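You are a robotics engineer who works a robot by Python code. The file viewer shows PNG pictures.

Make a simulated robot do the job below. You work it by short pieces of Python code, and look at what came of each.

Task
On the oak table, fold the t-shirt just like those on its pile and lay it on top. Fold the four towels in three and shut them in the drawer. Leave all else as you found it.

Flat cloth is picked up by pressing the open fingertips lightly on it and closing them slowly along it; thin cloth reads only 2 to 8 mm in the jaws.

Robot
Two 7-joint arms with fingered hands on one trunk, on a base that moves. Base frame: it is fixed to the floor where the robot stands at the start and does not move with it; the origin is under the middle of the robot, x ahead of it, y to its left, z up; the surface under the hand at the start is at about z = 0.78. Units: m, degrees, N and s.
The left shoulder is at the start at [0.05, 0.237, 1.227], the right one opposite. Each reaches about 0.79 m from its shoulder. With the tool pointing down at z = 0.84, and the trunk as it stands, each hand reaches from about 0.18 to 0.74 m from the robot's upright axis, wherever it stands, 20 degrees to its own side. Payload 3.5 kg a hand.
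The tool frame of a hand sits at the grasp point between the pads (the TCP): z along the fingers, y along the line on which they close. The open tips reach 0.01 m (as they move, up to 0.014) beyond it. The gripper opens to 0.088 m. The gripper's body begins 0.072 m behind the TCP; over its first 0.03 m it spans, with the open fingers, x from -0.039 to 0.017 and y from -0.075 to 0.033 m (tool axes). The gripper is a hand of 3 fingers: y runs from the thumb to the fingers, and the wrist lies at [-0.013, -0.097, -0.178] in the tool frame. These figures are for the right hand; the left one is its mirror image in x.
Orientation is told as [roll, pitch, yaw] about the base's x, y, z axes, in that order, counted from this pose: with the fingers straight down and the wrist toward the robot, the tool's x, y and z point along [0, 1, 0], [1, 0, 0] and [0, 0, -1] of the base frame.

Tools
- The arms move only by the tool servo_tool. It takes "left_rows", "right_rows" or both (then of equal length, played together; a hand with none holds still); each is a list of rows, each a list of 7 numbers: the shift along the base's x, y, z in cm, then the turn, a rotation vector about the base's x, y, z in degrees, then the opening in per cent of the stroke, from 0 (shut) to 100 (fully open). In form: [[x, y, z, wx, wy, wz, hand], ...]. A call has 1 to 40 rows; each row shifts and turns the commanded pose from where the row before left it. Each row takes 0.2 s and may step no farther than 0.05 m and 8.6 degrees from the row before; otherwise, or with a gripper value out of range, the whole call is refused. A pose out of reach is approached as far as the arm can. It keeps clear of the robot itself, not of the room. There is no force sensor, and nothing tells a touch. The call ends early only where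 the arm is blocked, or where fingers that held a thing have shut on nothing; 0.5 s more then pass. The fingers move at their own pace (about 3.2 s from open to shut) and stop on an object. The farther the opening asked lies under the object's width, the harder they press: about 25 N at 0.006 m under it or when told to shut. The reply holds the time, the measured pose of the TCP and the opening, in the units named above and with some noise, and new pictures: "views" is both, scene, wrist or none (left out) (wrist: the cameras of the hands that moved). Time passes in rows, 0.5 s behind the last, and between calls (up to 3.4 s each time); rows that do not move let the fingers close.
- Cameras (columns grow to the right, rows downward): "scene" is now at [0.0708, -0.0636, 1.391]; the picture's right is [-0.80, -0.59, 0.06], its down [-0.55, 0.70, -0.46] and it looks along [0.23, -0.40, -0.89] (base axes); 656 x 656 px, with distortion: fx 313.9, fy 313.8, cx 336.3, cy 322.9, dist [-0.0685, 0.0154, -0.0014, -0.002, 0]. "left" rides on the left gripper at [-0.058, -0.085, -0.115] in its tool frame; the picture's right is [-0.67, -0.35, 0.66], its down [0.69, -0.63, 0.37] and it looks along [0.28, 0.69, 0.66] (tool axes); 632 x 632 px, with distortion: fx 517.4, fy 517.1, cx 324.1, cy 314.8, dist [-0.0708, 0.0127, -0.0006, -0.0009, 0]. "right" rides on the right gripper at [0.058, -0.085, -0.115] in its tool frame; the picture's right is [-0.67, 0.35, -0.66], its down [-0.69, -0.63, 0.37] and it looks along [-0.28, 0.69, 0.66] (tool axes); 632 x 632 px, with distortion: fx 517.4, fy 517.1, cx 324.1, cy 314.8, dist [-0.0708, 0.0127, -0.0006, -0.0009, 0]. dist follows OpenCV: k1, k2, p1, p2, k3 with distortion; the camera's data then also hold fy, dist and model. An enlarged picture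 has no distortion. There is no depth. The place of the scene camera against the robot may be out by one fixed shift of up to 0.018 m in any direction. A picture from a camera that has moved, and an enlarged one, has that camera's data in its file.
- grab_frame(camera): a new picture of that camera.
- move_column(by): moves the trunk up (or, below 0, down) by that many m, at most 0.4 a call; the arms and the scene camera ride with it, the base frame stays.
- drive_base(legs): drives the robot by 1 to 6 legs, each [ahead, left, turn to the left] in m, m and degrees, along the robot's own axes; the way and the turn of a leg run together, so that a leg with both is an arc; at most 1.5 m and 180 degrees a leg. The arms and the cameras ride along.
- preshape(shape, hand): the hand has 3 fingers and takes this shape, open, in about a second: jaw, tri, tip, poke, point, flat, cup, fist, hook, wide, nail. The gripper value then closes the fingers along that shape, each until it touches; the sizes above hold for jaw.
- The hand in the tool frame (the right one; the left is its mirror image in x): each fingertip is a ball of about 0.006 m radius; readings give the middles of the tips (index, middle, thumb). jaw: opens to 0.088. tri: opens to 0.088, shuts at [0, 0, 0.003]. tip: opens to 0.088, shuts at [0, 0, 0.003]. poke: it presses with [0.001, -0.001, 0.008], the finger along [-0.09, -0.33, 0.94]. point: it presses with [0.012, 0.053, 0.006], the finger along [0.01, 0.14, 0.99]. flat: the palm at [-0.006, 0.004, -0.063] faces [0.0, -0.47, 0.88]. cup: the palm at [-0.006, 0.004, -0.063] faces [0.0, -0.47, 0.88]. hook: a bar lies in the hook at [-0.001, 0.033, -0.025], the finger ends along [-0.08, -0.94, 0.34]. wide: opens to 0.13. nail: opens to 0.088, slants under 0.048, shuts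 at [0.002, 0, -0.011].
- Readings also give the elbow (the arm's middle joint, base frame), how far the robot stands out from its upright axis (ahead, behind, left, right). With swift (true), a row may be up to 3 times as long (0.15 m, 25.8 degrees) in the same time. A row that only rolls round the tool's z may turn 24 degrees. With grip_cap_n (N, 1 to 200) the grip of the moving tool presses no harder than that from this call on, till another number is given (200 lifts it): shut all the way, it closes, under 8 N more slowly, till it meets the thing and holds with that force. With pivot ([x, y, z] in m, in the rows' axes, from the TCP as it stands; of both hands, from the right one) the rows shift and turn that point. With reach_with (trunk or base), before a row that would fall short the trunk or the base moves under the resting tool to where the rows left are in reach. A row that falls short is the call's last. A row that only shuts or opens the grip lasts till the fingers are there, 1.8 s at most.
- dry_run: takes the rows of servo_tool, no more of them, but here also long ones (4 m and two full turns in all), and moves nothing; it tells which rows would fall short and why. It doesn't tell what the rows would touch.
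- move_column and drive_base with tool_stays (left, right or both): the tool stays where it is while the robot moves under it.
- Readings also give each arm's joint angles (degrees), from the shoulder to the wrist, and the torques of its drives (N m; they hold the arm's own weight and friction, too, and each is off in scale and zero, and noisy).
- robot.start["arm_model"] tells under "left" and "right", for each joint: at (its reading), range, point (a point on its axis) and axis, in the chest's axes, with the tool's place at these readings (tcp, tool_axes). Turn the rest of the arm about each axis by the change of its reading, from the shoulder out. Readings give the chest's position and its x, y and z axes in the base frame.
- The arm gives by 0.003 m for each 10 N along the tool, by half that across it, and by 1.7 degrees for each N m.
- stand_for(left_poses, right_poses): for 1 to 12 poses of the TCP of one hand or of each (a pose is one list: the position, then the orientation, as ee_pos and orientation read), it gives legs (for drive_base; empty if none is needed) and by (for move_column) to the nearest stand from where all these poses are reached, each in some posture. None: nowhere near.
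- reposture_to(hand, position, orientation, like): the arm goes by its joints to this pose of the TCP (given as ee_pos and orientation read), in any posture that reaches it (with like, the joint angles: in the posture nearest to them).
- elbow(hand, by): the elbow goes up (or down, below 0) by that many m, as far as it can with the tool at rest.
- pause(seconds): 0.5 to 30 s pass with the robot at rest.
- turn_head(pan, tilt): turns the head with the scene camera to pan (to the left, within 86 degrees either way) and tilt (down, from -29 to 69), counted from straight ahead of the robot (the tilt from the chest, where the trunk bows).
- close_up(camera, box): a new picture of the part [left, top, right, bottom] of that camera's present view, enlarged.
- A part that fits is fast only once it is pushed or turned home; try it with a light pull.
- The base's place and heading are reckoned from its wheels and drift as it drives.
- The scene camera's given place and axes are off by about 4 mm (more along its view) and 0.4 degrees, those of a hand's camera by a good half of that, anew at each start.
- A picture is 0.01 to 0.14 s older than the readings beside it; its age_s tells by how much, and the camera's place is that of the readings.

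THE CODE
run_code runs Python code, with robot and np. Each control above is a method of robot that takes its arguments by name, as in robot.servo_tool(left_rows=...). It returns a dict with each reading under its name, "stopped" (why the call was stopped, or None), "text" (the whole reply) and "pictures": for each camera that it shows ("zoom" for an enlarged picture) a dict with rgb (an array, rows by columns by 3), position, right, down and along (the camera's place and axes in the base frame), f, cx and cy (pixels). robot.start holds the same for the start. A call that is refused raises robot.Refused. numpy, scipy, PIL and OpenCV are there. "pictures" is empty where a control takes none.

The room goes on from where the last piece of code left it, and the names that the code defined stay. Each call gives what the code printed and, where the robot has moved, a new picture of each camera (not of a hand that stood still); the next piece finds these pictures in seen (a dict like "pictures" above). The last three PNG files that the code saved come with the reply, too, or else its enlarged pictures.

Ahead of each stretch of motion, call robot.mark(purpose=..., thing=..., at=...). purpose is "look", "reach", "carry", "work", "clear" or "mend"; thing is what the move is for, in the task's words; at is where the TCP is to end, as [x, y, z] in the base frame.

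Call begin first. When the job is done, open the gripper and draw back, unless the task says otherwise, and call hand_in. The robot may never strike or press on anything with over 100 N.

Request:
begin()

```text
The code runs in /workdir/runs/start0.
clock: 0.0
left_ee_pos: [0.5398, -0.0178, 1.1321]
left_orientation: [0.1, 0.1, 0.0]
left_width: 0.0876
left_shape: jaw
left_fingertips: [[-0.0054, 0.0494, 0.0011], [0.0086, 0.0501, 0.004], [0.0006, -0.0505, 0.0013]]
left_joint angles: [67.3, -14.6, -3.0, 86.8, 43.3, -146.7, 80.6]
left_joint torques: [15.17, 0.31, 1.12, 2.6, -0.11, -0.2, 0.1]
left_elbow: [0.288, 0.105, 1.094]
right_ee_pos: [0.3033, -0.3448, 0.8216]
right_orientation: [0.0, 0.0, 0.0]
right_width: 0.0876
right_shape: jaw
right_fingertips: [[0.0049, 0.0488, 0.0019], [-0.0091, 0.0493, 0.0024], [0.0002, -0.0502, 0.0015]]
right_joint angles: [-21.9, 50.6, -7.4, 128.9, 39.1, -64.3, 51.1]
right_joint torques: [1.35, 4.36, 2.96, 3.88, -0.12, 0.24, 0.07]
right_elbow: [-0.057, -0.468, 1.037]
trunk travel left (down, up): [-0.294, 0.161]
robot x, y, heading: [0.0004, -0.0014, -0.0]
stands out: [0.6, 0.23, 0.32, 0.55]
chest position: [-0.0069, -0.0021, 1.2183]
chest axes: [[0.9974, 0.0001, -0.0715], [0.0, 1.0, 0.0017], [0.0715, -0.0017, 0.9974]]
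head pan, tilt: [-53.6, 60.2]
at 0 s; pictures: scene, right, left
```

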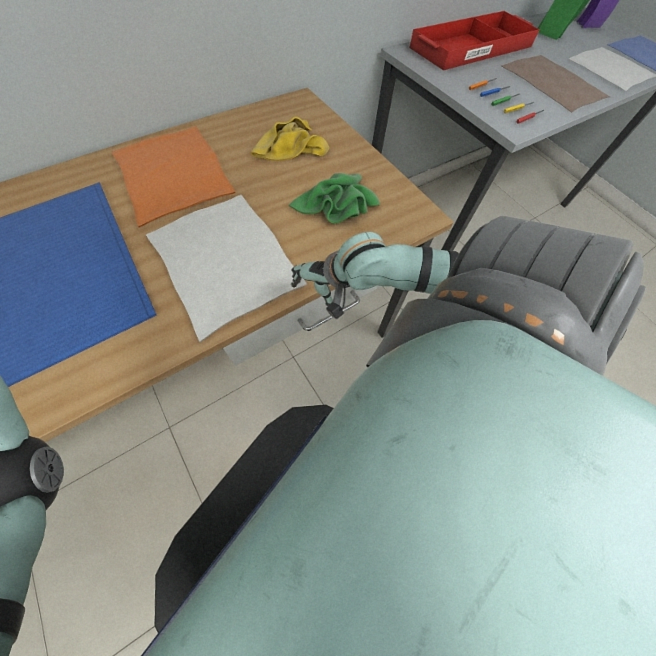

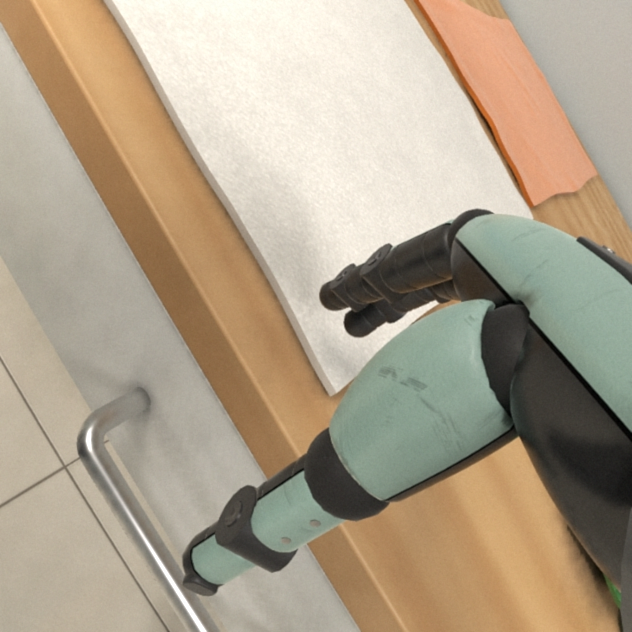

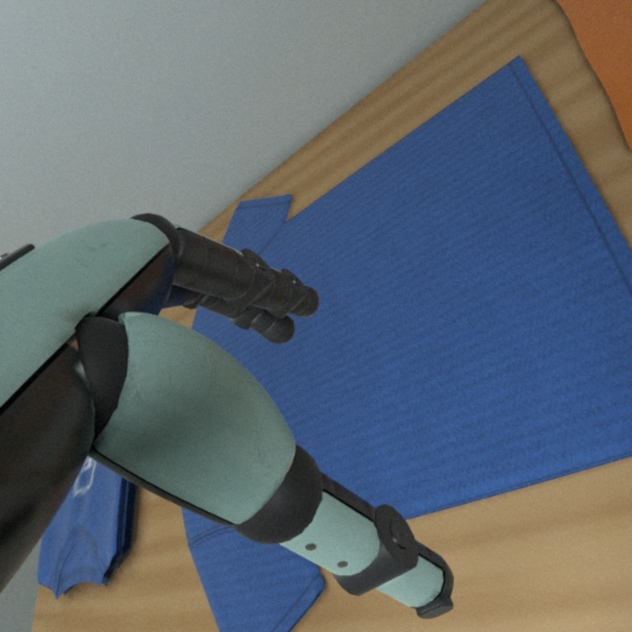

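```python
import numpy as np, cv2, json
from PIL import Image
for k,v in robot.start.items():
    if k not in('pictures','text'): print(k, v)
for k,v in robot.start['pictures'].items():
    print(k,{a:b for a,b in v.items() if a!='rgb'})
S0=robot.start['pictures']
robot.mark(purpose="look",thing="oak table",at=[0.3033,-0.3448,0.8216])
r=robot.turn_head(pan=10,tilt=50)
print(r['text'])
P1=r['pictures']['scene']
print({a:b for a,b in P1.items() if a!='rgb'})
```

```text
stopped None
clock 0.0
left_ee_pos [0.5398, -0.0178, 1.1321]
left_orientation [0.1, 0.1, 0.0]
left_width 0.0876
left_shape jaw
left_fingertips [[-0.0054, 0.0494, 0.0011], [0.0086, 0.0501, 0.004], [0.0006, -0.0505, 0.0013]]
left_joint angles [67.3, -14.6, -3.0, 86.8, 43.3, -146.7, 80.6]
left_joint torques [15.17, 0.31, 1.12, 2.6, -0.11, -0.2, 0.1]
left_elbow [0.288, 0.105, 1.094]
right_ee_pos [0.3033, -0.3448, 0.8216]
right_orientation [0.0, 0.0, 0.0]
right_width 0.0876
right_shape jaw
right_fingertips [[0.0049, 0.0488, 0.0019], [-0.0091, 0.0493, 0.0024], [0.0002, -0.0502, 0.0015]]
right_joint angles [-21.9, 50.6, -7.4, 128.9, 39.1, -64.3, 51.1]
right_joint torques [1.35, 4.36, 2.96, 3.88, -0.12, 0.24, 0.07]
right_elbow [-0.057, -0.468, 1.037]
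trunk travel left (down, up) [-0.294, 0.161]
robot x, y, heading [0.0004, -0.0014, -0.0]
stands out [0.6, 0.23, 0.32, 0.55]
chest position [-0.0069, -0.0021, 1.2183]
chest axes [[0.9974, 0.0001, -0.0715], [0.0, 1.0, 0.0017], [0.0715, -0.0017, 0.9974]]
head pan, tilt [-53.6, 60.2]
arm_model {'left': {'at': [67.32, -14.57, -2.99, 86.76, 43.25, -146.67, 80.65], 'range': [[-66.0, 170.0], [-23.0, 147.0], [-147.0, 147.0], [2.0, 144.0], [-164.0, 164.0], [-164.0, 164.0], [-172.0, 172.0]], 'point': [[0.038, 0.1751, 0.0008], [0.0563, 0.2389, 0.0124], [0.1273, 0.2021, -0.0298], [0.3031, 0.1073, -0.1028], [0.362, 0.0651, -0.0399], [0.4401, -0.0008, 0.1255], [0.4763, -0.0009, 0.084]], 'axis': [[0.0004, -0.9558, -0.2939], [0.3841, -0.2712, 0.8826], [-0.7853, 0.4068, 0.4667], [-0.505, -0.857, -0.1027], [-0.4021, 0.3388, -0.8506], [-0.9728, -0.1407, -0.1842], [-0.6572, 0.0018, 0.7538]], 'slides': [False, False, False, False, False, False, False], 'tcp': [0.5494, -0.0139, -0.045], 'tool_axes': [[0.0004, 1.0, -0.002], [0.9975, -0.0003, 0.0712], [0.0712, -0.002, -0.9975]]}, 'right': {'at': [-21.93, 50.58, -7.36, 128.91, 39.11, -64.34, 51.11], 'range': [[-66.0, 170.0], [-23.0, 147.0], [-147.0, 147.0], [2.0, 144.0], [-164.0, 164.0], [-164.0, 164.0], [-172.0, 172.0]], 'point': [[0.0379, -0.1709, 0.0014], [0.0305, -0.2379, 0.0029], [0.0024, -0.3061, -0.0492], [-0.0374, -0.4662, -0.1836], [0.0534, -0.4422, -0.2034], [0.2267, -0.3541, -0.2005], [0.2629, -0.3542, -0.2419]], 'axis': [[-0.0006, -0.9548, 0.2972], [-0.9282, 0.1111, 0.3551], [-0.311, -0.7556, -0.5765], [0.3215, -0.6545, 0.6843], [0.8913, 0.4532, 0.0146], [0.8365, -0.5437, 0.0689], [0.6585, -0.0023, -0.7526]], 'slides': [False, False, False, False, False, False, False], 'tcp': [0.3363, -0.3419, -0.3708], 'tool_axes': [[0.0002, 1.0, -0.0028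], [0.9973, 0.0, 0.0729], [0.0729, -0.0028, -0.9973]]}}
scene {'position': array([ 0.0708, -0.0636,  1.391 ]), 'right': array([-0.8025, -0.5939,  0.0565]), 'down': array([-0.5494,  0.6988, -0.458 ]), 'along': array([ 0.2326, -0.3987, -0.8871]), 'f': 313.9, 'cx': 336.3, 'cy': 322.9, 'fy': 313.8, 'dist': array([-0.0685,  0.0154, -0.0014, -0.002 ,  0.    ]), 'model': 'radial', 'age_s': 0.104}
right {'position': array([ 0.2184, -0.2867,  0.9369]), 'right': array([ 0.3485, -0.6717,  0.6538]), 'down': array([-0.6292, -0.6846, -0.3679]), 'along': array([ 0.6947, -0.2832, -0.6613]), 'f': 517.4, 'cx': 324.1, 'cy': 314.8, 'fy': 517.1, 'dist': array([-0.0708,  0.0127, -0.0006, -0.0009,  0.    ]), 'model': 'radial', 'age_s': 0.073}
left {'position': array([ 0.4546, -0.0767,  1.247 ]), 'right': array([-0.3495, -0.6675, -0.6575]), 'down': array([-0.63  ,  0.6869, -0.3624]), 'along': array([ 0.6936,  0.2876, -0.6606]), 'f': 517.4, 'cx': 324.1, 'cy': 314.8, 'fy': 517.1, 'dist': array([-0.0708,  0.0127, -0.0006, -0.0009,  0.    ]), 'model': 'radial', 'age_s': 0.086}
clock: 1.7
left_ee_pos: [0.54, -0.0176, 1.1319]
left_orientation: [0.1, 0.2, 0.0]
left_width: 0.0876
left_shape: jaw
left_fingertips: [[-0.0054, 0.0494, 0.0011], [0.0086, 0.0501, 0.004], [0.0006, -0.0505, 0.0013]]
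left_joint angles: [67.4, -14.5, -3.0, 86.6, 43.2, -146.7, 80.6]
left_joint torques: [14.86, 0.73, 1.19, 2.72, -0.11, -0.2, 0.1]
left_elbow: [0.288, 0.105, 1.094]
right_ee_pos: [0.3036, -0.3449, 0.8219]
right_orientation: [0.1, 0.1, 0.0]
right_width: 0.0878
right_shape: jaw
right_fingertips: [[0.0049, 0.0488, 0.0019], [-0.0091, 0.0493, 0.0024], [0.0002, -0.0502, 0.0015]]
right_joint angles: [-21.9, 50.7, -7.3, 128.9, 39.3, -64.4, 51.1]
right_joint torques: [1.49, 4.34, 2.97, 3.94, -0.13, 0.25, 0.05]
right_elbow: [-0.057, -0.468, 1.037]
trunk travel left (down, up): [-0.294, 0.161]
robot x, y, heading: [0.0004, -0.0014, -0.0]
stands out: [0.6, 0.23, 0.32, 0.55]
chest position: [-0.0069, -0.0021, 1.2183]
chest axes: [[0.9974, 0.0001, -0.0716], [0.0, 1.0, 0.0017], [0.0716, -0.0017, 0.9974]]
head pan, tilt: [9.9, 50.0]
{'position': array([0.1147, 0.013 , 1.4028]), 'right': array([ 0.172, -0.985, -0.014]), 'down': array([-0.7983, -0.131 , -0.5878]), 'along': array([ 0.5771,  0.1123, -0.8089]), 'f': 313.9, 'cx': 336.3, 'cy': 322.9, 'fy': 313.8, 'dist': array([-0.0685,  0.0154, -0.0014, -0.002 ,  0.    ]), 'model': 'radial', 'age_s': 0.083}
at 2 s; pictures: scene
```

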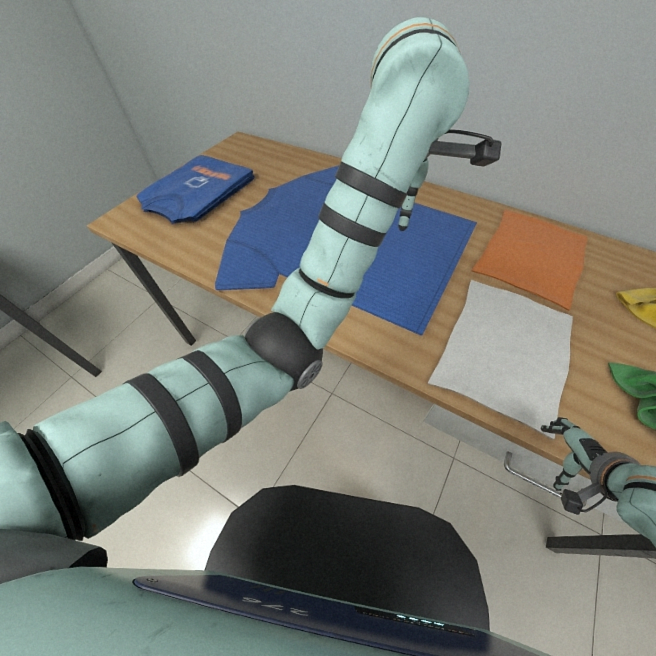

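```python
def Kof(P):
    return np.array([[P['f'],0,P['cx']],[0,P.get('fy',P['f']),P['cy']],[0,0,1.]]), np.array(P.get('dist',np.zeros(5)),float) if P.get('dist') is not None else np.zeros(5)
def Rof(P):
    R=np.array([P['right'],P['down'],P['along']],float)
    u,s,vt=np.linalg.svd(R); return u@vt
def ray(P,uv):
    K,d=Kof(P); uv=np.array(uv,float).reshape(-1,1,2)
    n=cv2.undistortPointsIter(uv,K,d,None,None,(3,100,1e-9)).reshape(-1,2)
    v=np.c_[n,np.ones(len(n))]@Rof(P)
    return v/np.linalg.norm(v,axis=1,keepdims=True)
def bp(P,uv,z=0.78):
    v=ray(P,uv); p=np.array(P['position'],float)
    t=(z-p[2])/v[:,2]
    return p+v*t[:,None]
def proj(P,X):
    K,d=Kof(P); X=np.array(X,float).reshape(-1,3)
    c=(X-np.array(P['position']))@Rof(P).T
    x=c[:,0]/c[:,2]; y=c[:,1]/c[:,2]; r2=x*x+y*y
    f=1+d[0]*r2+d[1]*r2*r2+d[4]*r2**3
    xd=x*f+2*d[2]*x*y+d[3]*(r2+2*x*x); yd=y*f+d[2]*(r2+2*y*y)+2*d[3]*x*y
    o=np.c_[K[0,0]*xd+K[0,2],K[1,1]*yd+K[1,2]]
    o[(c[:,2]<=0.01)|(r2>4)]=-1e4
    return o
def tri(Ps,uvs):
    A=np.zeros((3,3));b=np.zeros(3)
    L=[]
    for P,uv in zip(Ps,uvs):
        v=ray(P,uv)[0];p=np.array(P['position']);M=np.eye(3)-np.outer(v,v);A+=M;b+=M@p;L.append((M,p))
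    X=np.linalg.solve(A,b)
    return X,[float(np.linalg.norm(M@(X-p))) for M,p in L]
def ortho(P,xr,yr,z=0.78,res=0.002,grid=0.1,name=None):
    xs=np.arange(xr[1],xr[0],-res); ys=np.arange(yr[1],yr[0],-res)
    Y,X=np.meshgrid(ys,xs)
    uv=proj(P,np.c_[X.ravel(),Y.ravel(),np.full(X.size,z)]).astype(np.float32)
    im=cv2.remap(np.ascontiguousarray(P['rgb']),uv[:,0].reshape(X.shape),uv[:,1].reshape(X.shape),cv2.INTER_CUBIC)
    im=np.ascontiguousarray(im)
    if grid:
        ov=im.copy()
        for x in np.arange(np.ceil(xr[0]/grid)*grid,xr[1],grid):
            r=int(round((xr[1]-x)/res)); cv2.line(ov,(0,r),(im.shape[1],r),(255,255,255),1)
        for y in np.arange(np.ceil(yr[0]/grid)*grid,yr[1],grid):
            c=int(round((yr[1]-y)/res)); cv2.line(ov,(c,0),(c,im.shape[0]),(255,255,255),1)
        im=cv2.addWeighted(im,0.7,ov,0.3,0)
        for x in np.arange(np.ceil(xr[0]/grid)*grid,xr[1],grid):
            r=int(round((xr[1]-x)/res)); cv2.putText(im,"%.2f"%x,(2,r-2),0,0.4,(255,255,0),1)
        for y in np.arange(np.ceil(yr[0]/grid)*grid,yr[1],grid):
            c=int(round((yr[1]-y)/res)); cv2.putText(im,"%.2f"%y,(c+2,12),0,0.4,(255,255,0),1)
    if name: Image.fromarray(im).save(name)
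    return im
def save(P,name): Image.fromarray(P['rgb']).save(name)
np.set_printoptions(precision=4,suppress=True,linewidth=160)
ortho(P1,(0.1,1.3),(-0.9,1.2),name='o1.png')
z=robot.close_up(camera='scene',box=[125,125,275,275])['pictures']['zoom']
print({a:b for a,b in z.items() if a!='rgb'},z['rgb'].shape)
save(z,'z1.png'); Z1=z
ortho(S0['scene'],(-0.3,1.0),(-1.3,0.4),name='o0.png')
```

```text
{'position': array([0.1147, 0.013 , 1.4028]), 'right': array([ 0.172, -0.985, -0.014]), 'down': array([-0.7983, -0.131 , -0.5878]), 'along': array([ 0.5771,  0.1123, -0.8089]), 'f': 1292.1, 'cx': 908.8, 'cy': 852.8, 'age_s': 0.083} (656, 656, 3)
at 2 s; pictures: o1.png, z1.png, o0.png
```

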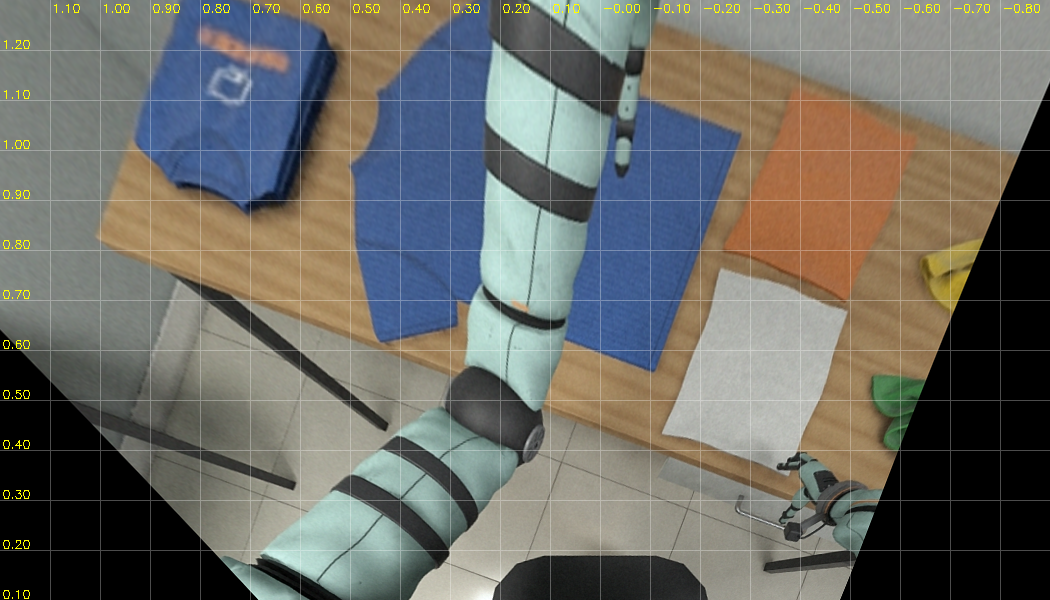

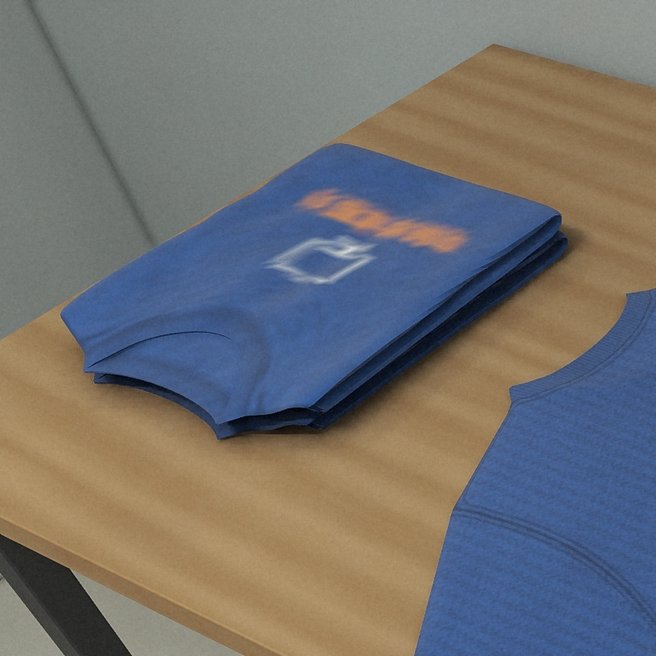

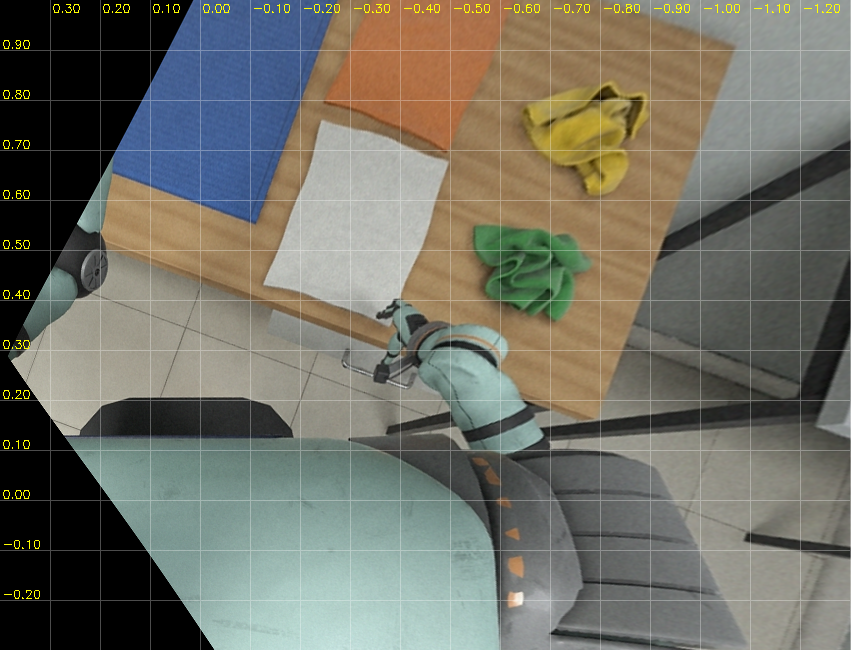

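```python
z=robot.close_up(camera='scene',box=[185,150,265,230])['pictures']['zoom']; save(z,'z1.png'); Z2=z
z=robot.close_up(camera='scene',box=[130,165,210,245])['pictures']['zoom']; save(z,'z2.png'); Z3=z
z=robot.close_up(camera='scene',box=[410,360,620,570])['pictures']['zoom']; save(z,'z3.png'); Z4=z
print(bp(P1,[[87,227],[238,131]]), bp(S0['scene'],[[455,222],[308,87]]))
# triangulate few corners for the table height
print(tri([S0['right'],P1,S0['scene']],[[533,207],[473,270],[138,225]]))
print(tri([S0['left'],P1,S0['scene']],[[519,56],[476,221],[100,183]]))
```

```text
[[0.8165 0.999  0.78  ]
 [1.5787 0.7436 0.78  ]] [[ 0.1587 -0.7943  0.78  ]
 [ 0.9061 -1.074   0.78  ]]
(array([ 0.6779, -0.2986,  0.8411]), [0.1719771912070889, 0.09185561156971216, 0.08030122970438922])
(array([ 1.0052, -0.2762,  0.7946]), [0.00314565531286749, 0.0077377430806386295, 0.0047790000753536845])
at 2 s; pictures: z1.png, z2.png, z3.png
```

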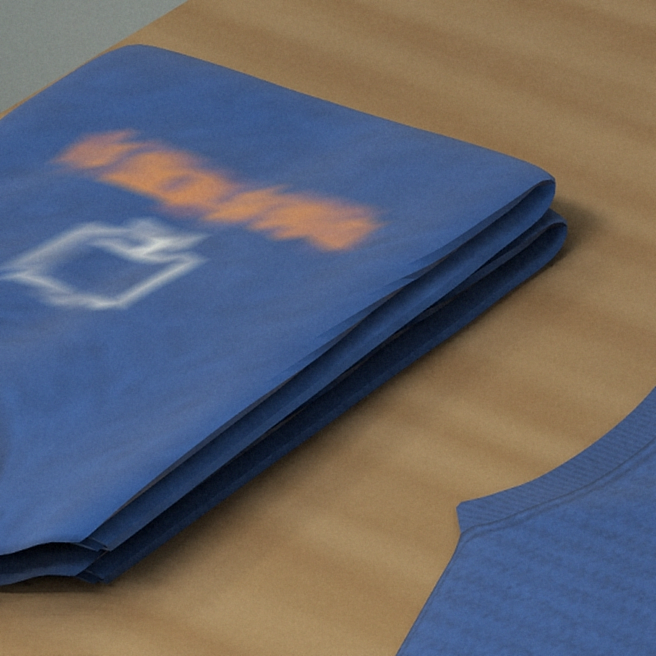

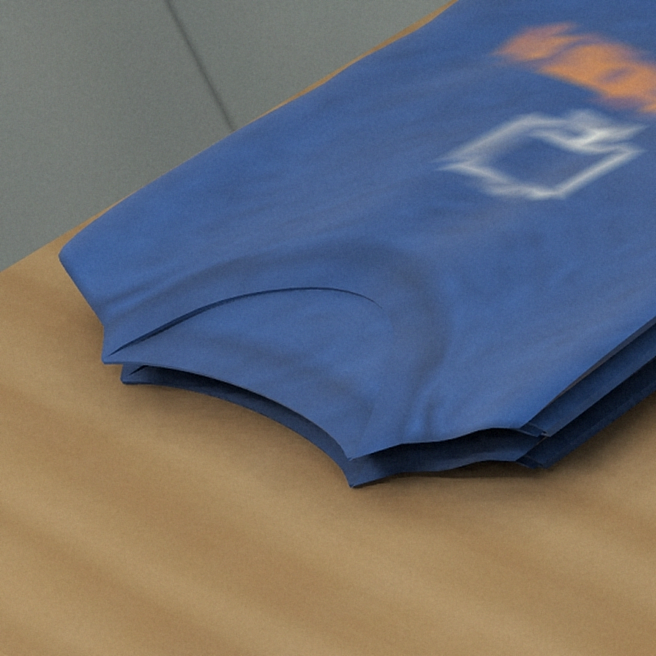

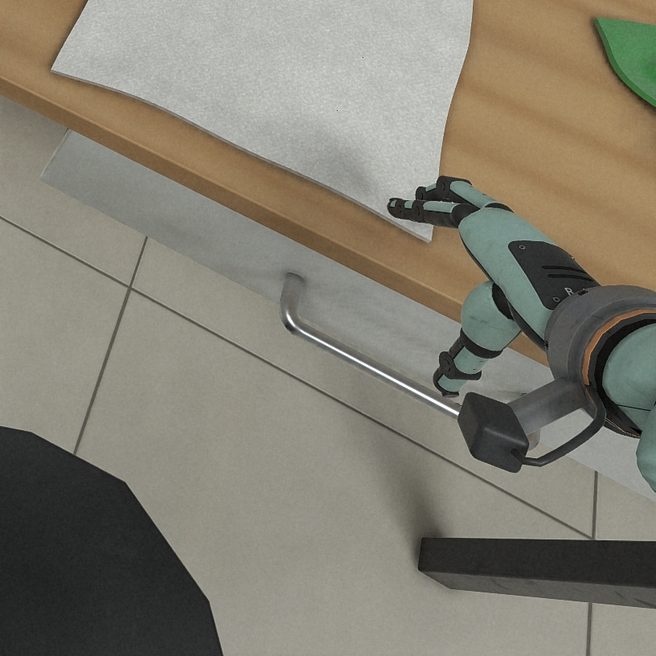

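```python
from scipy.spatial.transform import Rotation as Rot
R0=np.array([[0,1,0],[1,0,0],[0,0,-1.]]).T
def Rtool(o): return Rot.from_euler('xyz',o,degrees=True).as_matrix()@R0
def tips(r,h): return np.array(r[h+'_ee_pos'])+np.array(r[h+'_fingertips'])@Rtool(r[h+'_orientation']).T
def draw(P,X,name,scale=1,col=(255,0,0)):
    im=np.ascontiguousarray(P['rgb'].copy())
    if scale!=1: im=cv2.resize(im,None,fx=scale,fy=scale,interpolation=cv2.INTER_CUBIC)
    for uv in proj(P,X): cv2.circle(im,(int(round((uv[0]+.5)*scale-.5)),int(round((uv[1]+.5)*scale-.5))),3,col,1)
    Image.fromarray(im).save(name)
z=robot.close_up(camera='scene',box=[520,400,630,510])['pictures']['zoom']; ZA=z
draw(z,tips(r,'right'),'z1.png'); print(proj(z,tips(r,'right')))
z=robot.close_up(camera='scene',box=[350,150,460,260])['pictures']['zoom']; ZB=z
draw(z,tips(r,'left'),'z2.png'); print(proj(z,tips(r,'left')))
TH=np.radians(-20.1)
def setframe(th,o=(0,0)):
    global TH,EU,EV,RT,ORG
    TH=th; EU=np.array([np.cos(th),np.sin(th),0]); EV=np.array([-np.sin(th),np.cos(th),0]); RT=np.array([EU,EV,[0,0,1]]).T; ORG=np.array([o[0],o[1],0.])
setframe(TH)
def T(X): return (np.array(X,float)-ORG)@RT
def B(U): return np.array(U,float)@RT.T+ORG
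def orthoT(P,ur,vr,z=0.78,res=0.002,grid=0.1,name=None):
    Q=dict(P); Q['position']=T(P['position'])
    for k in('right','down','along'): Q[k]=np.array(P[k])@RT
    return ortho(Q,ur,vr,z,res,grid,name)
orthoT(Z1,(0.45,1.1),(0.7,1.3),z=0.815,res=0.001,grid=0.05,name='o1.png');
```

```text
[[149.9656 167.8204]
 [190.9343 173.6064]
 [238.4354 481.3488]]
[[365.9424 232.7735]
 [312.7075 237.0666]
 [328.7034 455.727 ]]
at 2 s; pictures: z1.png, z2.png, o1.png
```

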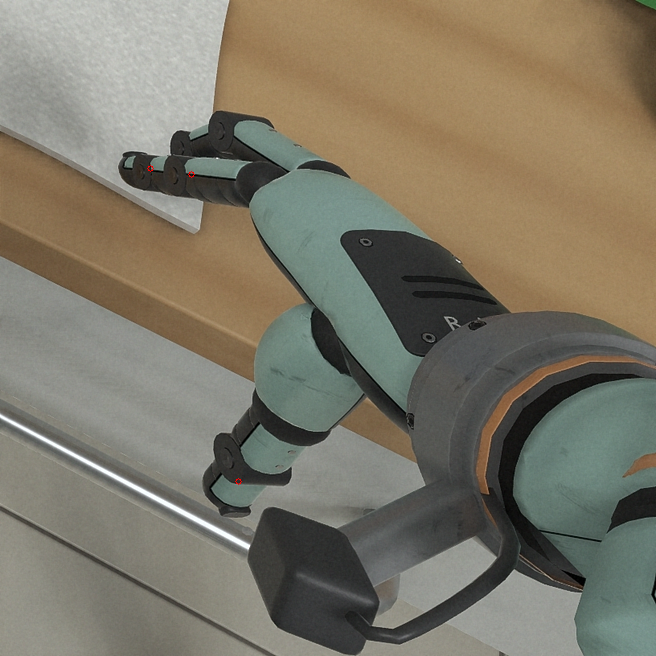

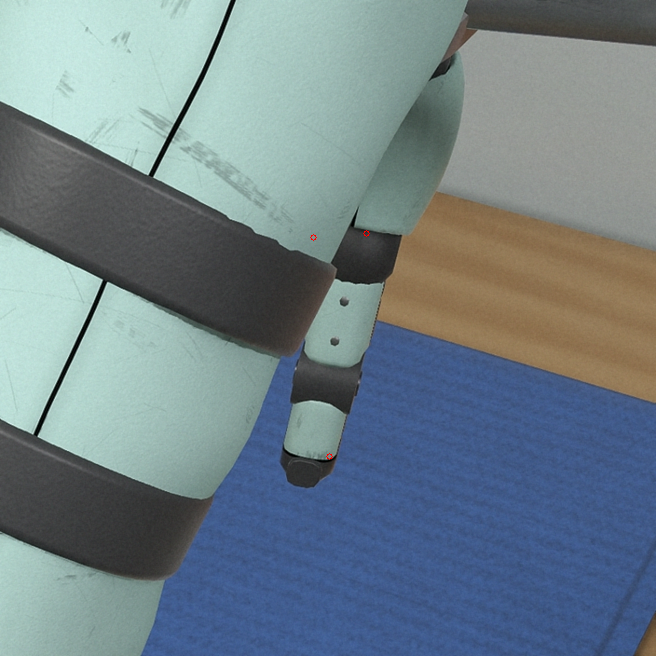

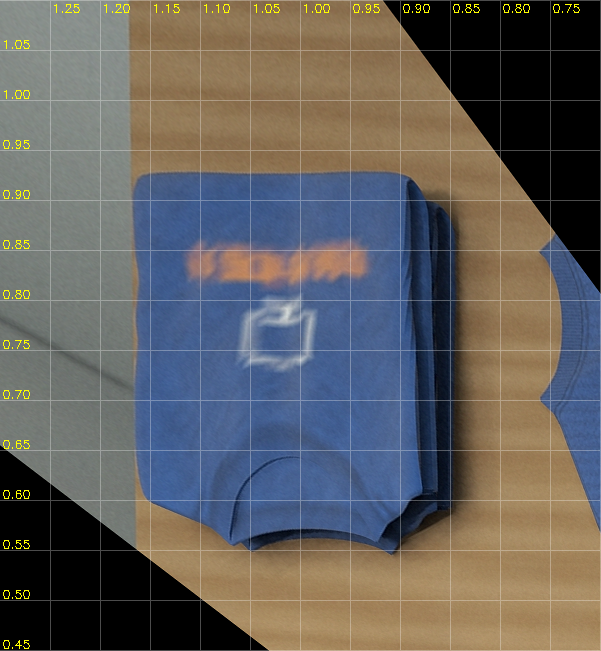

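```python
orthoT(P1,(0.35,1.3),(-0.7,1.3),res=0.002,name='o1.png');
def pose(u,v,z,yaw=0,pitch=0,roll=0):
    R=Rot.from_euler('z',np.degrees(TH)+yaw,degrees=True)*Rot.from_euler('y',pitch,degrees=True)*Rot.from_euler('x',roll,degrees=True)
    return list(map(float,B([u,v,z])))+list(map(float,R.as_euler('xyz',degrees=True)))
for nm,L,R_ in [('near',[pose(.47,.61,.785),pose(.88,.61,.79)],[pose(.58,.11,.785),pose(.78,.11,.79)]),
   ('far',[pose(1.15,.61,.785),pose(.74,.61,.79)],[pose(1.05,.11,.785),pose(.84,.11,.79)]),
   ('far tilt',[pose(1.15,.61,.785,0,-25),pose(.74,.61,.79)],[pose(1.05,.11,.785,0,-25),pose(.84,.11,.79)])]:
    try:
        a=robot.stand_for(left_poses=L,right_poses=R_); print(nm,a['text'])
    except Exception as e: print(nm,e)
for dx in (20,30,40,50,60,70):
    a=robot.dry_run(right_rows=[[dx,10,-3,0,0,0,100]]); print(dx,a['text'])
```

```text
near legs: [[0.3, 0.075, 0.0], [0.0, 0.0, -30.0]]
by: -0.1
far legs: None
by: None
far tilt legs: [[0.375, 0.225, 0.0], [0.0, 0.0, -30.0]]
by: -0.2
20 every row is in reach
right fingertips at the last pose, as now bent (base frame): [[0.551, -0.239, 0.791], [0.552, -0.253, 0.79], [0.452, -0.244, 0.792]]
30 every row is in reach
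right fingertips at the last pose, as now bent (base frame): [[0.651, -0.239, 0.791], [0.652, -0.253, 0.79], [0.552, -0.244, 0.792]]
40 right hand would fall short: row 1 (row 1: the arm is stretched; short by 0.025 m and 0.0 degrees; the last pose is in reach with the trunk moved by -0.1 m; with reach_with the robot looks for a place from which the rows are in reach)
right fingertips at the last pose, as now bent (base frame): [[0.751, -0.239, 0.791], [0.752, -0.253, 0.79], [0.652, -0.244, 0.792]]
50 right hand would fall short: row 1 (row 1: the arm is stretched; short by 0.125 m and 0.0 degrees; the last pose is in reach with the trunk moved by -0.25 m; with reach_with the robot looks for a place from which the rows are in reach)
right fingertips at the last pose, as now bent (base frame): [[0.851, -0.239, 0.791], [0.852, -0.253, 0.79], [0.752, -0.244, 0.792]]
60 right hand would fall short: row 1 (row 1: the arm is stretched; short by 0.226 m and 0.0 degrees; no clear posture reaches the last pose from here; it does with the base 0.2 m ahead and 0.0 to the left and the trunk moved by -0.15; with reach_with the robot looks for a place from which the rows are in reach)
right fingertips at the last pose, as now bent (base frame): [[0.951, -0.239, 0.791], [0.952, -0.253, 0.79], [0.852, -0.244, 0.792]]
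70 right hand would fall short: row 1 (row 1: the arm is stretched; short by 0.325 m and 0.0 degrees; no clear posture reaches the last pose from here; it does with the base 0.3 m ahead and 0.0 to the left and the trunk moved by -0.15; with reach_with the robot looks for a place from which the rows are in reach)
right fingertips at the last pose, as now bent (base frame): [[1.051, -0.239, 0.791], [1.052, -0.253, 0.79], [0.952, -0.244, 0.792]]
at 2 s; pictures: scene, o1.png
```

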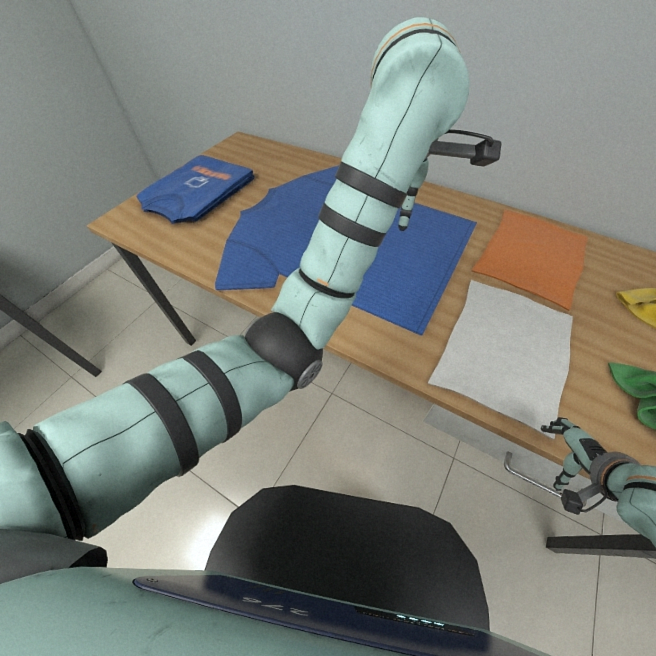

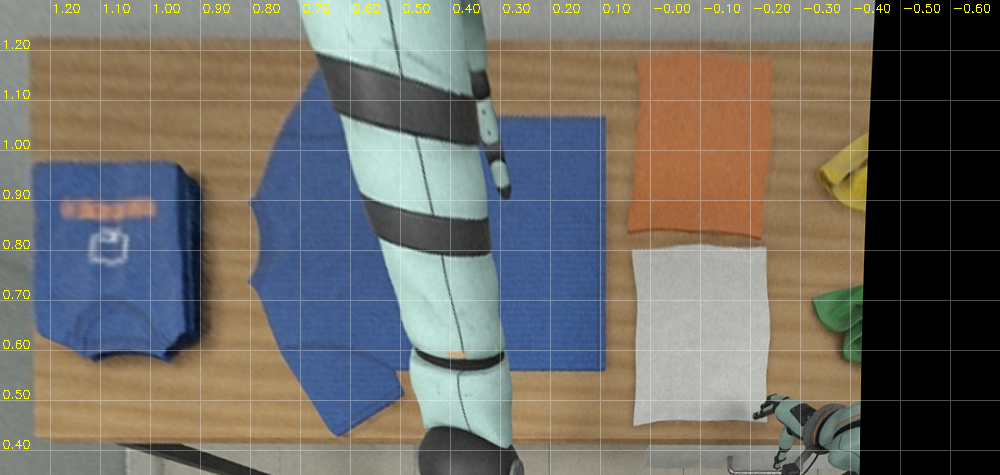

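```python
st=dict(r)
def upd(a):
    global st
    for k,v in a.items():
        if k not in('pictures','text'): st[k]=v
    if a.get('stopped'): print('STOPPED:',a['stopped'])
    return a
def cur(h): return np.array(st[h+'_ee_pos'],float), Rot.from_euler('xyz',st[h+'_orientation'],degrees=True)
GR={'left':100.,'right':100.}
def rotT(yaw=0,pitch=0,roll=0): return Rot.from_euler('z',np.degrees(TH)+yaw,degrees=True)*Rot.from_euler('y',pitch,degrees=True)*Rot.from_euler('x',roll,degrees=True)
def W(u,v,z,yaw=0,pitch=0,roll=0,g=None): return (B([u,v,z]),rotT(yaw,pitch,roll),g)
def seq2rows(h,seq,start=None):
    p,R=start if start is not None else cur(h); rows=[]; g0=GR[h]
    for q,Q,g in seq:
        if g is None: g=g0
        rows.append([*map(float,(q-p)*100),*map(float,(Q*R.inv()).as_rotvec(degrees=True)),float(np.clip(g,0,100))]); p,R,g0=q,Q,g
    return rows
def interp(a,b,ts,g0):
    rv=(b[1]*a[1].inv()).as_rotvec()
    g1=g0 if b[2] is None else b[2]
    return [(a[0]+(b[0]-a[0])*t,Rot.from_rotvec(rv*t)*a[1],g0+(g1-g0)*t) for t in ts]
def plan(L=None,R=None,step=0.04,rstep=7.5,steps=None,nmin=1):
    """waypoint lists -> synchronous pose sequences"""
    H={h:w for h,w in(('left',L),('right',R)) if w}
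    n=len(next(iter(H.values()))); out={h:[] for h in H}; last={h:(*cur(h),GR[h]) for h in H}
    for i in range(n):
        s=steps[i] if steps else step
        k=nmin
        for h in H:
            w=H[h][i] or last[h]
            k=max(k,int(np.ceil(np.linalg.norm(w[0]-last[h][0])/s-1e-6)),int(np.ceil(np.degrees((w[1]*last[h][1].inv()).magnitude())/rstep-1e-6)))
        for h in H:
            w=H[h][i] or last[h]
            out[h]+=interp(last[h],w,np.arange(1,k+1)/k,last[h][2]); last[h]=out[h][-1]
    return out
def dry(seqs):
    kw={h+'_rows':seq2rows(h,s) for h,s in seqs.items()}
    n=len(next(iter(kw.values())))
    if n>40:
        k=int(np.ceil(n/40)); idx=list(range(n-1,-1,-k))[::-1]
        kw={h+'_rows':seq2rows(h,[s[i] for i in idx]) for h,s in seqs.items()}
    a=robot.dry_run(**kw); t='\n'.join(l for l in a['text'].split('\n') if 'fingertips at' not in l); print('dry(%d):'%n,t); return 'every row is in reach' in t and 'fall short' not in t
def play(seqs,views='none',**kw):
    n=len(next(iter(seqs.values()))); rows={h:seq2rows(h,s) for h,s in seqs.items()}
    for i in range(0,n,40):
        a=upd(robot.servo_tool(**{h+'_rows':r_[i:i+40] for h,r_ in rows.items()},views=views if i+40>=n else 'none',**kw))
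        for h in rows: GR[h]=rows[h][i:i+40][-1][6]
        if a.get('stopped'): print(a['text']); break
    return a
def show():
    for h in('left','right'):
        p,R=cur(h); e=(Rot.from_euler('z',-TH)*R).as_euler('xyz',degrees=True)
        print(h,'T',T(p),'rpy',e.round(1),'w',st[h+'_width'],'elbow',T(st[h+'_elbow']).round(3),'q',st[h+'_joint angles'])
    x,y,hd=st['robot x, y, heading']
    print('base',T([x,y,0])[:2],round(hd-np.degrees(TH),1),'chest',T(st['chest position']),'bow',round(np.degrees(np.arcsin(-st['chest axes'][0][2])),1),'travel',st['trunk travel left (down, up)'],'out',st['stands out'],'clock',st['clock'])
def leg_to(u,v,hd=0):
    x,y,h0=st['robot x, y, heading']; p=B([u,v,0]); d=np.array([p[0]-x,p[1]-y]); a=np.radians(h0)
    d=np.array([[np.cos(a),np.sin(a)],[-np.sin(a),np.cos(a)]])@d
    t=np.radians(hd+np.degrees(TH)-h0)
    if abs(t)>1e-4:
        V=np.array([[np.sin(t),-(1-np.cos(t))],[1-np.cos(t),np.sin(t)]])/t; d=np.linalg.solve(V,d)
    return [float(d[0]),float(d[1]),float(np.degrees(t))]
I=Rot.identity()
s=plan(L=[(np.array([0.42,0.14,1.05]),I,80),(np.array([0.29,0.28,0.93]),I,60)],R=[(np.array([0.30,-0.32,0.90]),I,80),(np.array([0.34,-0.28,0.93]),I,60)])
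if dry(s):
    robot.mark(purpose="reach",thing="t-shirt",at=[float(x) for x in B([0.49,0.62,0.93])])
    play(s); show()
    lg=leg_to(0.20,0.36,0); print(lg)
    a=upd(robot.drive_base(legs=[lg])); show()
    a=upd(robot.turn_head(pan=0,tilt=52)); P2=a['pictures']['scene']
    orthoT(P2,(0.3,1.3),(-0.5,1.3),res=0.002,name='o1.png')
```

```text
dry(12): left hand would fall short: row 3, 4, 5, 6, 7, 8, 9, 10, 11, 12 (row 3: the arm would meet the robot's body; short by 0.025 m and 0.0 degrees; the last pose is in reach with the trunk moved by 0.05 m; with reach_with the robot looks for a place from which the rows are in reach)
at 2 s; pictures: scene
```

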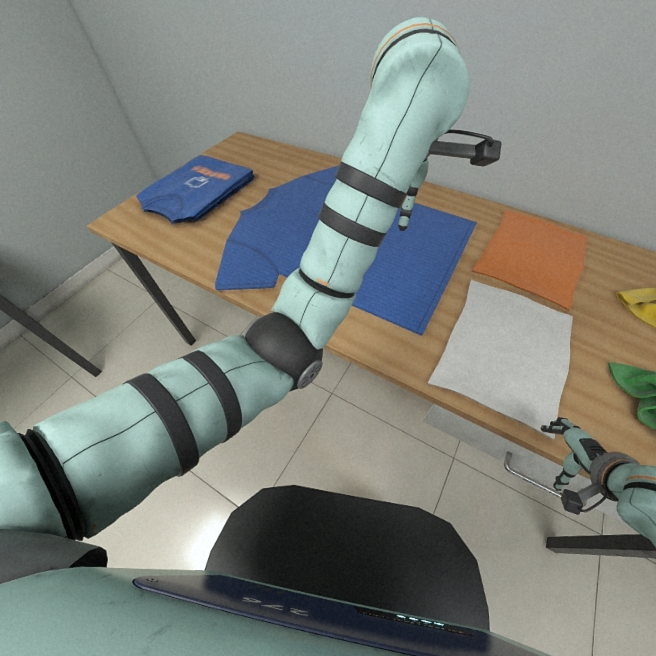

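```python
AM=robot.start['arm_model']
def fk(h,q,full=False):
    m=AM[h]; R=np.eye(3); t=np.zeros(3); pts=[];axs=[]
    for i in range(7):
        a=np.array(m['axis'][i]);a=a/np.linalg.norm(a);p=np.array(m['point'][i])
        pts.append(R@p+t); axs.append(R@a)
        th=np.radians(q[i]-m['at'][i]); K=np.array([[0,-a[2],a[1]],[a[2],0,-a[0]],[-a[1],a[0],0]])
        Ri=np.eye(3)+np.sin(th)*K+(1-np.cos(th))*K@K
        t=R@(p-Ri@p)+t; R=R@Ri
    P=R@np.array(m['tcp'])+t; Rt=R@np.array(m['tool_axes']).T
    return (P,Rt,np.array(pts),np.array(axs)) if full else (P,Rt)
def chest(s=None):
    s=s or st; return np.array(s['chest position']),np.array(s['chest axes']).T
def ik(h,p,R,q0,ch=None,qpref=None,it=60):
    cp,cR=ch or chest(); pt=cR.T@(p-cp); Rt=cR.T@(R.as_matrix()@R0)
    q=np.array(q0,float); lo,hi=np.array(AM[h]['range']).T
    for _ in range(it):
        P,Q,pts,axs=fk(h,q,True)
        e=np.r_[pt-P,0.3*Rot.from_matrix(Rt@Q.T).as_rotvec()]
        J=np.r_[np.cross(axs,P-pts).T,0.3*axs.T]
        Ji=J.T@np.linalg.inv(J@J.T+1e-4*np.eye(6)); dq=Ji@e
        if qpref is not None: dq+=0.1*(np.eye(7)-Ji@J)@np.radians(np.array(qpref)-q)
        dq*=min(1,0.3/np.abs(dq).max()); q=np.clip(q+np.degrees(dq),lo+2,hi-2)
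        if qpref is None and np.linalg.norm(e)<2e-4: break
    P,Q,pts,axs=fk(h,q,True)
    return q,float(np.linalg.norm(pt-P)),float(np.degrees(Rot.from_matrix(Rt@Q.T).magnitude())),pts@cR.T+cp
qr=st['right_joint angles']
print(fk('left',qr)); print(fk('right',qr))
for p in ([0.30,0.28,0.93],[0.5,0.28,0.93],[0.7,0.28,0.83]):
    q,e,er,pts=ik('left',np.array(p),I,qr,qpref=qr); print(q.round(0),e,er,pts[3],pts[5])
print(fk('left',[0]*7,True))
for rows in ([[0,15,-5,0,0,0,100],[-10,15,-10,0,0,0,100],[-13,0,-5,0,0,0,100]],[[0,30,-15,0,0,0,100],[-23,0,-5,0,0,0,100]]):
    print(robot.dry_run(left_rows=rows)['text'])
```

```text
(array([ 0.3365,  0.3452, -0.3716]), array([[ 0.0002,  0.9974,  0.072 ],
       [ 1.    , -0.0003, -0.0003],
       [-0.0003,  0.072 , -0.9974]]))
(array([ 0.3364, -0.3424, -0.3705]), array([[-0.0001,  0.9974,  0.0718],
       [ 1.    ,  0.0003, -0.0031],
       [-0.0032,  0.0718, -0.9974]]))
[-11.  54.  -7. 142.  55. -98.  75.] 0.04609014755560225 7.274589424280946 [-0.0054  0.4816  1.038 ] [0.2218 0.3122 1.0851]
[ 25.  43. -15. 110.  60. -97.  61.] 5.123692276505706e-05 0.013033469811751991 [0.166  0.4278 1.0175] [0.403  0.2927 1.1078]
[ 66.  19. -16.  11.  46. -42.   8.] 0.006719559407676958 0.6457723439496352 [0.33   0.2643 1.1156] [0.5958 0.2907 1.0096]
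(array([ 0.0095,  0.2285, -0.7867]), array([[ 0.0001,  0.7997, -0.6005],
       [ 1.    , -0.001 , -0.0012],
       [-0.0016, -0.6005, -0.7997]]), array([[ 0.038 ,  0.1751,  0.0008],
       [ 0.038 ,  0.2425,  0.0007],
       [ 0.0381,  0.2423, -0.0897],
       [ 0.0673,  0.242 , -0.3003],
       [ 0.0385,  0.2419, -0.3919],
       [ 0.0389,  0.2415, -0.5863],
       [ 0.039 ,  0.2414, -0.6413]]), array([[ 0.0004, -0.9558, -0.2939],
       [ 1.    , -0.0001,  0.0017],
       [-0.0017,  0.0017,  1.    ],
       [-0.0001, -1.    ,  0.0017],
       [-0.0016,  0.0016,  1.    ],
       [-0.0009, -0.8651,  0.5016],
       [-0.0017,  0.0016,  1.    ]]))
left hand would fall short: row 3 (row 3: joint 4 at its end (1 is at the shoulder); short by 0.03 m and 0.0 degrees; another posture of the arm reaches the last pose; with reach_with the robot looks for a place from which the rows are in reach)
left fingertips at the last pose, as now bent (base frame): [[0.358, 0.278, 0.932], [0.359, 0.292, 0.931], [0.259, 0.283, 0.933]]
left hand would fall short: row 2 (row 2: joint 4 at its end (1 is at the shoulder); short by 0.025 m and 0.0 degrees; another posture of the arm reaches the last pose; with reach_with the robot looks for a place from which the rows are in reach)
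left fingertips at the last pose, as now bent (base frame): [[0.358, 0.278, 0.932], [0.359, 0.292, 0.931], [0.259, 0.283, 0.933]]
at 2 s; pictures: scene
```

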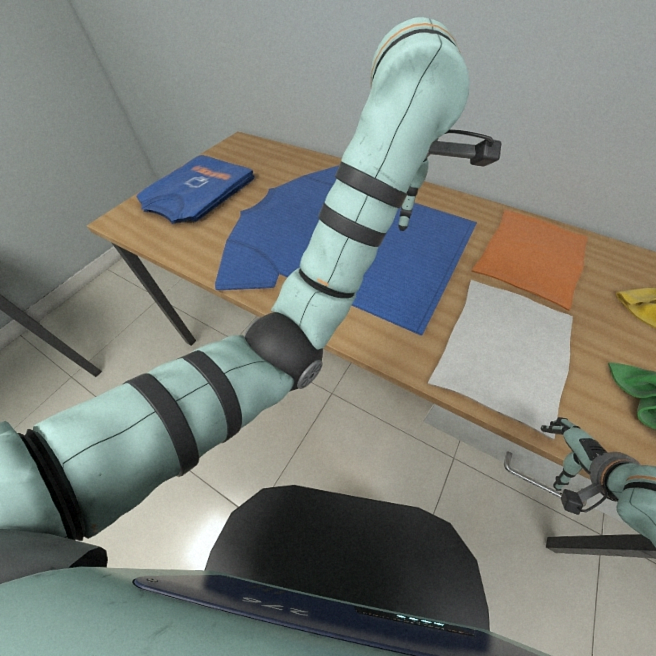

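```python
s=plan(L=[(np.array([0.52,0.14,1.06]),I,85),(np.array([0.45,0.27,0.96]),I,70),(np.array([0.35,0.30,0.88]),I,60)],R=[(np.array([0.31,-0.34,0.86]),I,85),(np.array([0.33,-0.32,0.88]),I,70),(np.array([0.36,-0.30,0.88]),I,60)])
if dry(s):
    robot.mark(purpose="reach",thing="t-shirt",at=[float(x) for x in B([0.50,0.66,0.88])])
    play(s); show()
    lg=leg_to(0.16,0.36,0); print(lg)
    a=upd(robot.drive_base(legs=[lg])); show()
    a=upd(robot.turn_head(pan=0,tilt=52)); P2=a['pictures']['scene']
    orthoT(P2,(0.3,1.3),(-0.5,1.3),res=0.002,name='o1.png')
```

```text
dry(14): every row is in reach
left T [0.2243 0.4022 0.8813] rpy [-0.  -0.1 20.1] w 0.0539 elbow [-0.14   0.366  0.958] q [-8.7, 30.1, 0.1, 134.1, 50.4, -96.4, 47.8]
right T [ 0.4403 -0.1578  0.8814] rpy [ 0.   0.  20.1] w 0.0528 elbow [ 0.184 -0.432  1.019] q [-4.3, 50.2, -11.5, 132.6, 49.9, -86.6, 63.9]
base [ 0.0009 -0.0012] 20.1 chest [-0.0075 -0.0031  1.2189] bow 4.0 travel [-0.294, 0.161] out [0.42, 0.23, 0.46, 0.55] clock 5.7
[0.22086026647880652, 0.32955090616782184, -20.1]
left T [0.5061 0.6562 0.8812] rpy [-0.1 -0.1 -0.4] w 0.0539 elbow [0.152 0.75  0.958] q [-8.9, 30.2, 0.2, 134.2, 50.5, -96.5, 47.9]
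right T [0.5117 0.0565 0.8813] rpy [-0.2 -0.1 -0.5] w 0.0528 elbow [ 0.175 -0.111  1.018] q [-4.5, 50.1, -11.6, 132.8, 49.4, -86.6, 64.0]
base [0.1566 0.3562] -0.5 chest [0.1477 0.3585 1.2189] bow 4.1 travel [-0.294, 0.16] out [0.42, 0.26, 0.46, 0.54] clock 8.6
at 10 s; pictures: scene, right, left, o1.png
```

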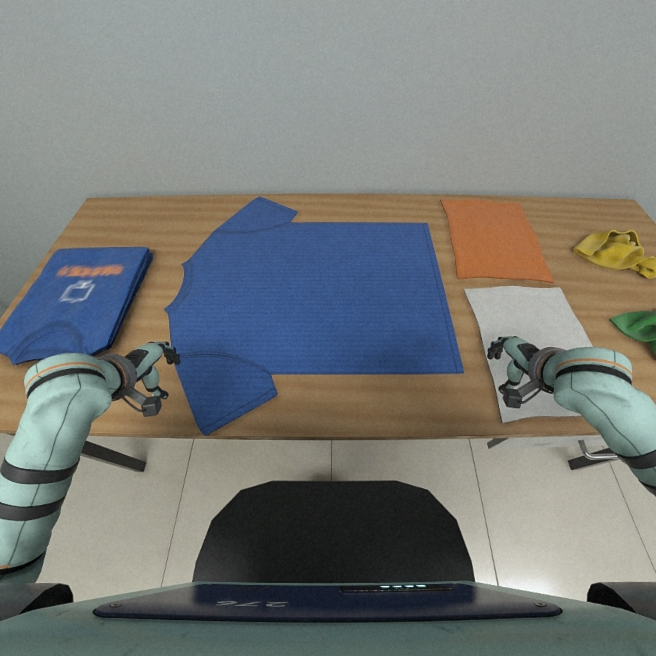

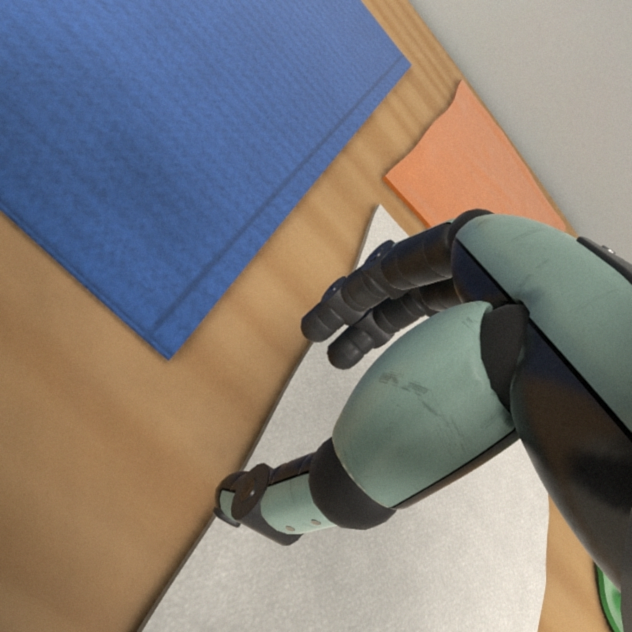

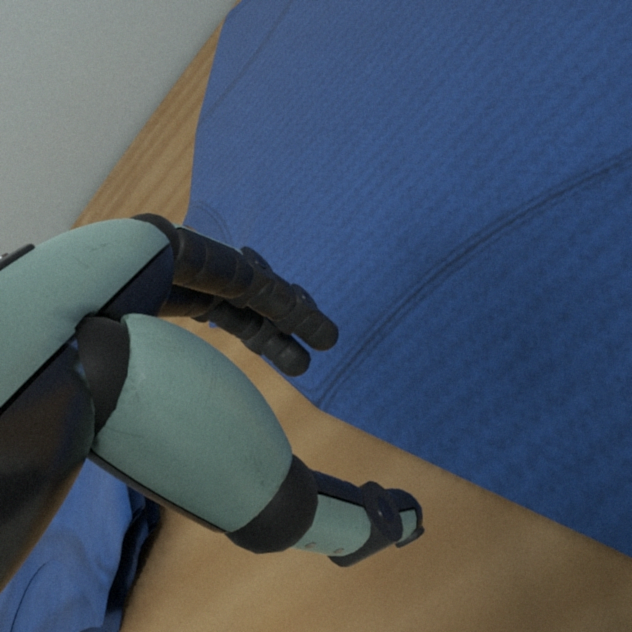

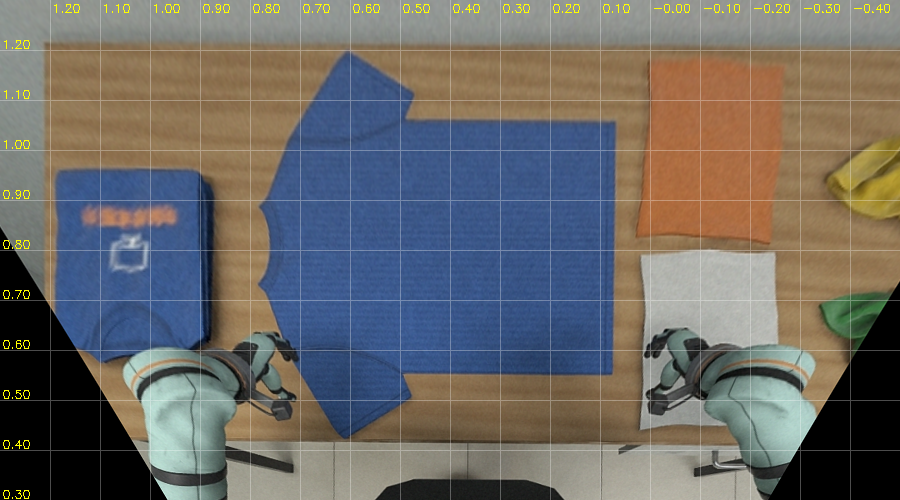

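```python
def cu(cam,box): return robot.close_up(camera=cam,box=[int(round(x)) for x in box])['pictures']['zoom']
ZL=cu('scene',[120,325,230,435]); draw(ZL,tips(st,'left'),'z1.png'); print(proj(ZL,tips(st,'left')))
ZR=cu('scene',[440,310,550,420]); draw(ZR,tips(st,'right'),'z2.png'); print(proj(ZR,tips(st,'right')))
ZF=cu('scene',[400,190,510,300]); save(ZF,'z3.png')
WR=seen['right']; WL=seen['left']
print(proj(WR,tips(st,'right')),proj(WL,tips(st,'left')))
print(st['left_fingertips'],st['right_fingertips'])
```

```text
[[361.8007 206.9052]
 [318.569  202.2701]
 [285.3884 392.719 ]]
[[285.016  264.7153]
 [328.8137 264.7531]
 [359.6931 441.9147]]
[[318.2704 332.3773]
 [347.2437 360.7814]
 [246.8618 507.7288]] [[326.488  332.3646]
 [296.2174 358.314 ]
 [400.2201 510.9609]]
[[-0.0055, 0.0314, 0.0025], [0.0095, 0.0333, 0.0028], [0.0002, -0.0328, 0.0027]] [[0.0059, 0.032, 0.0038], [-0.0086, 0.0317, 0.0033], [0.0003, -0.0319, 0.0027]]
at 10 s; pictures: z1.png, z2.png, z3.png
```

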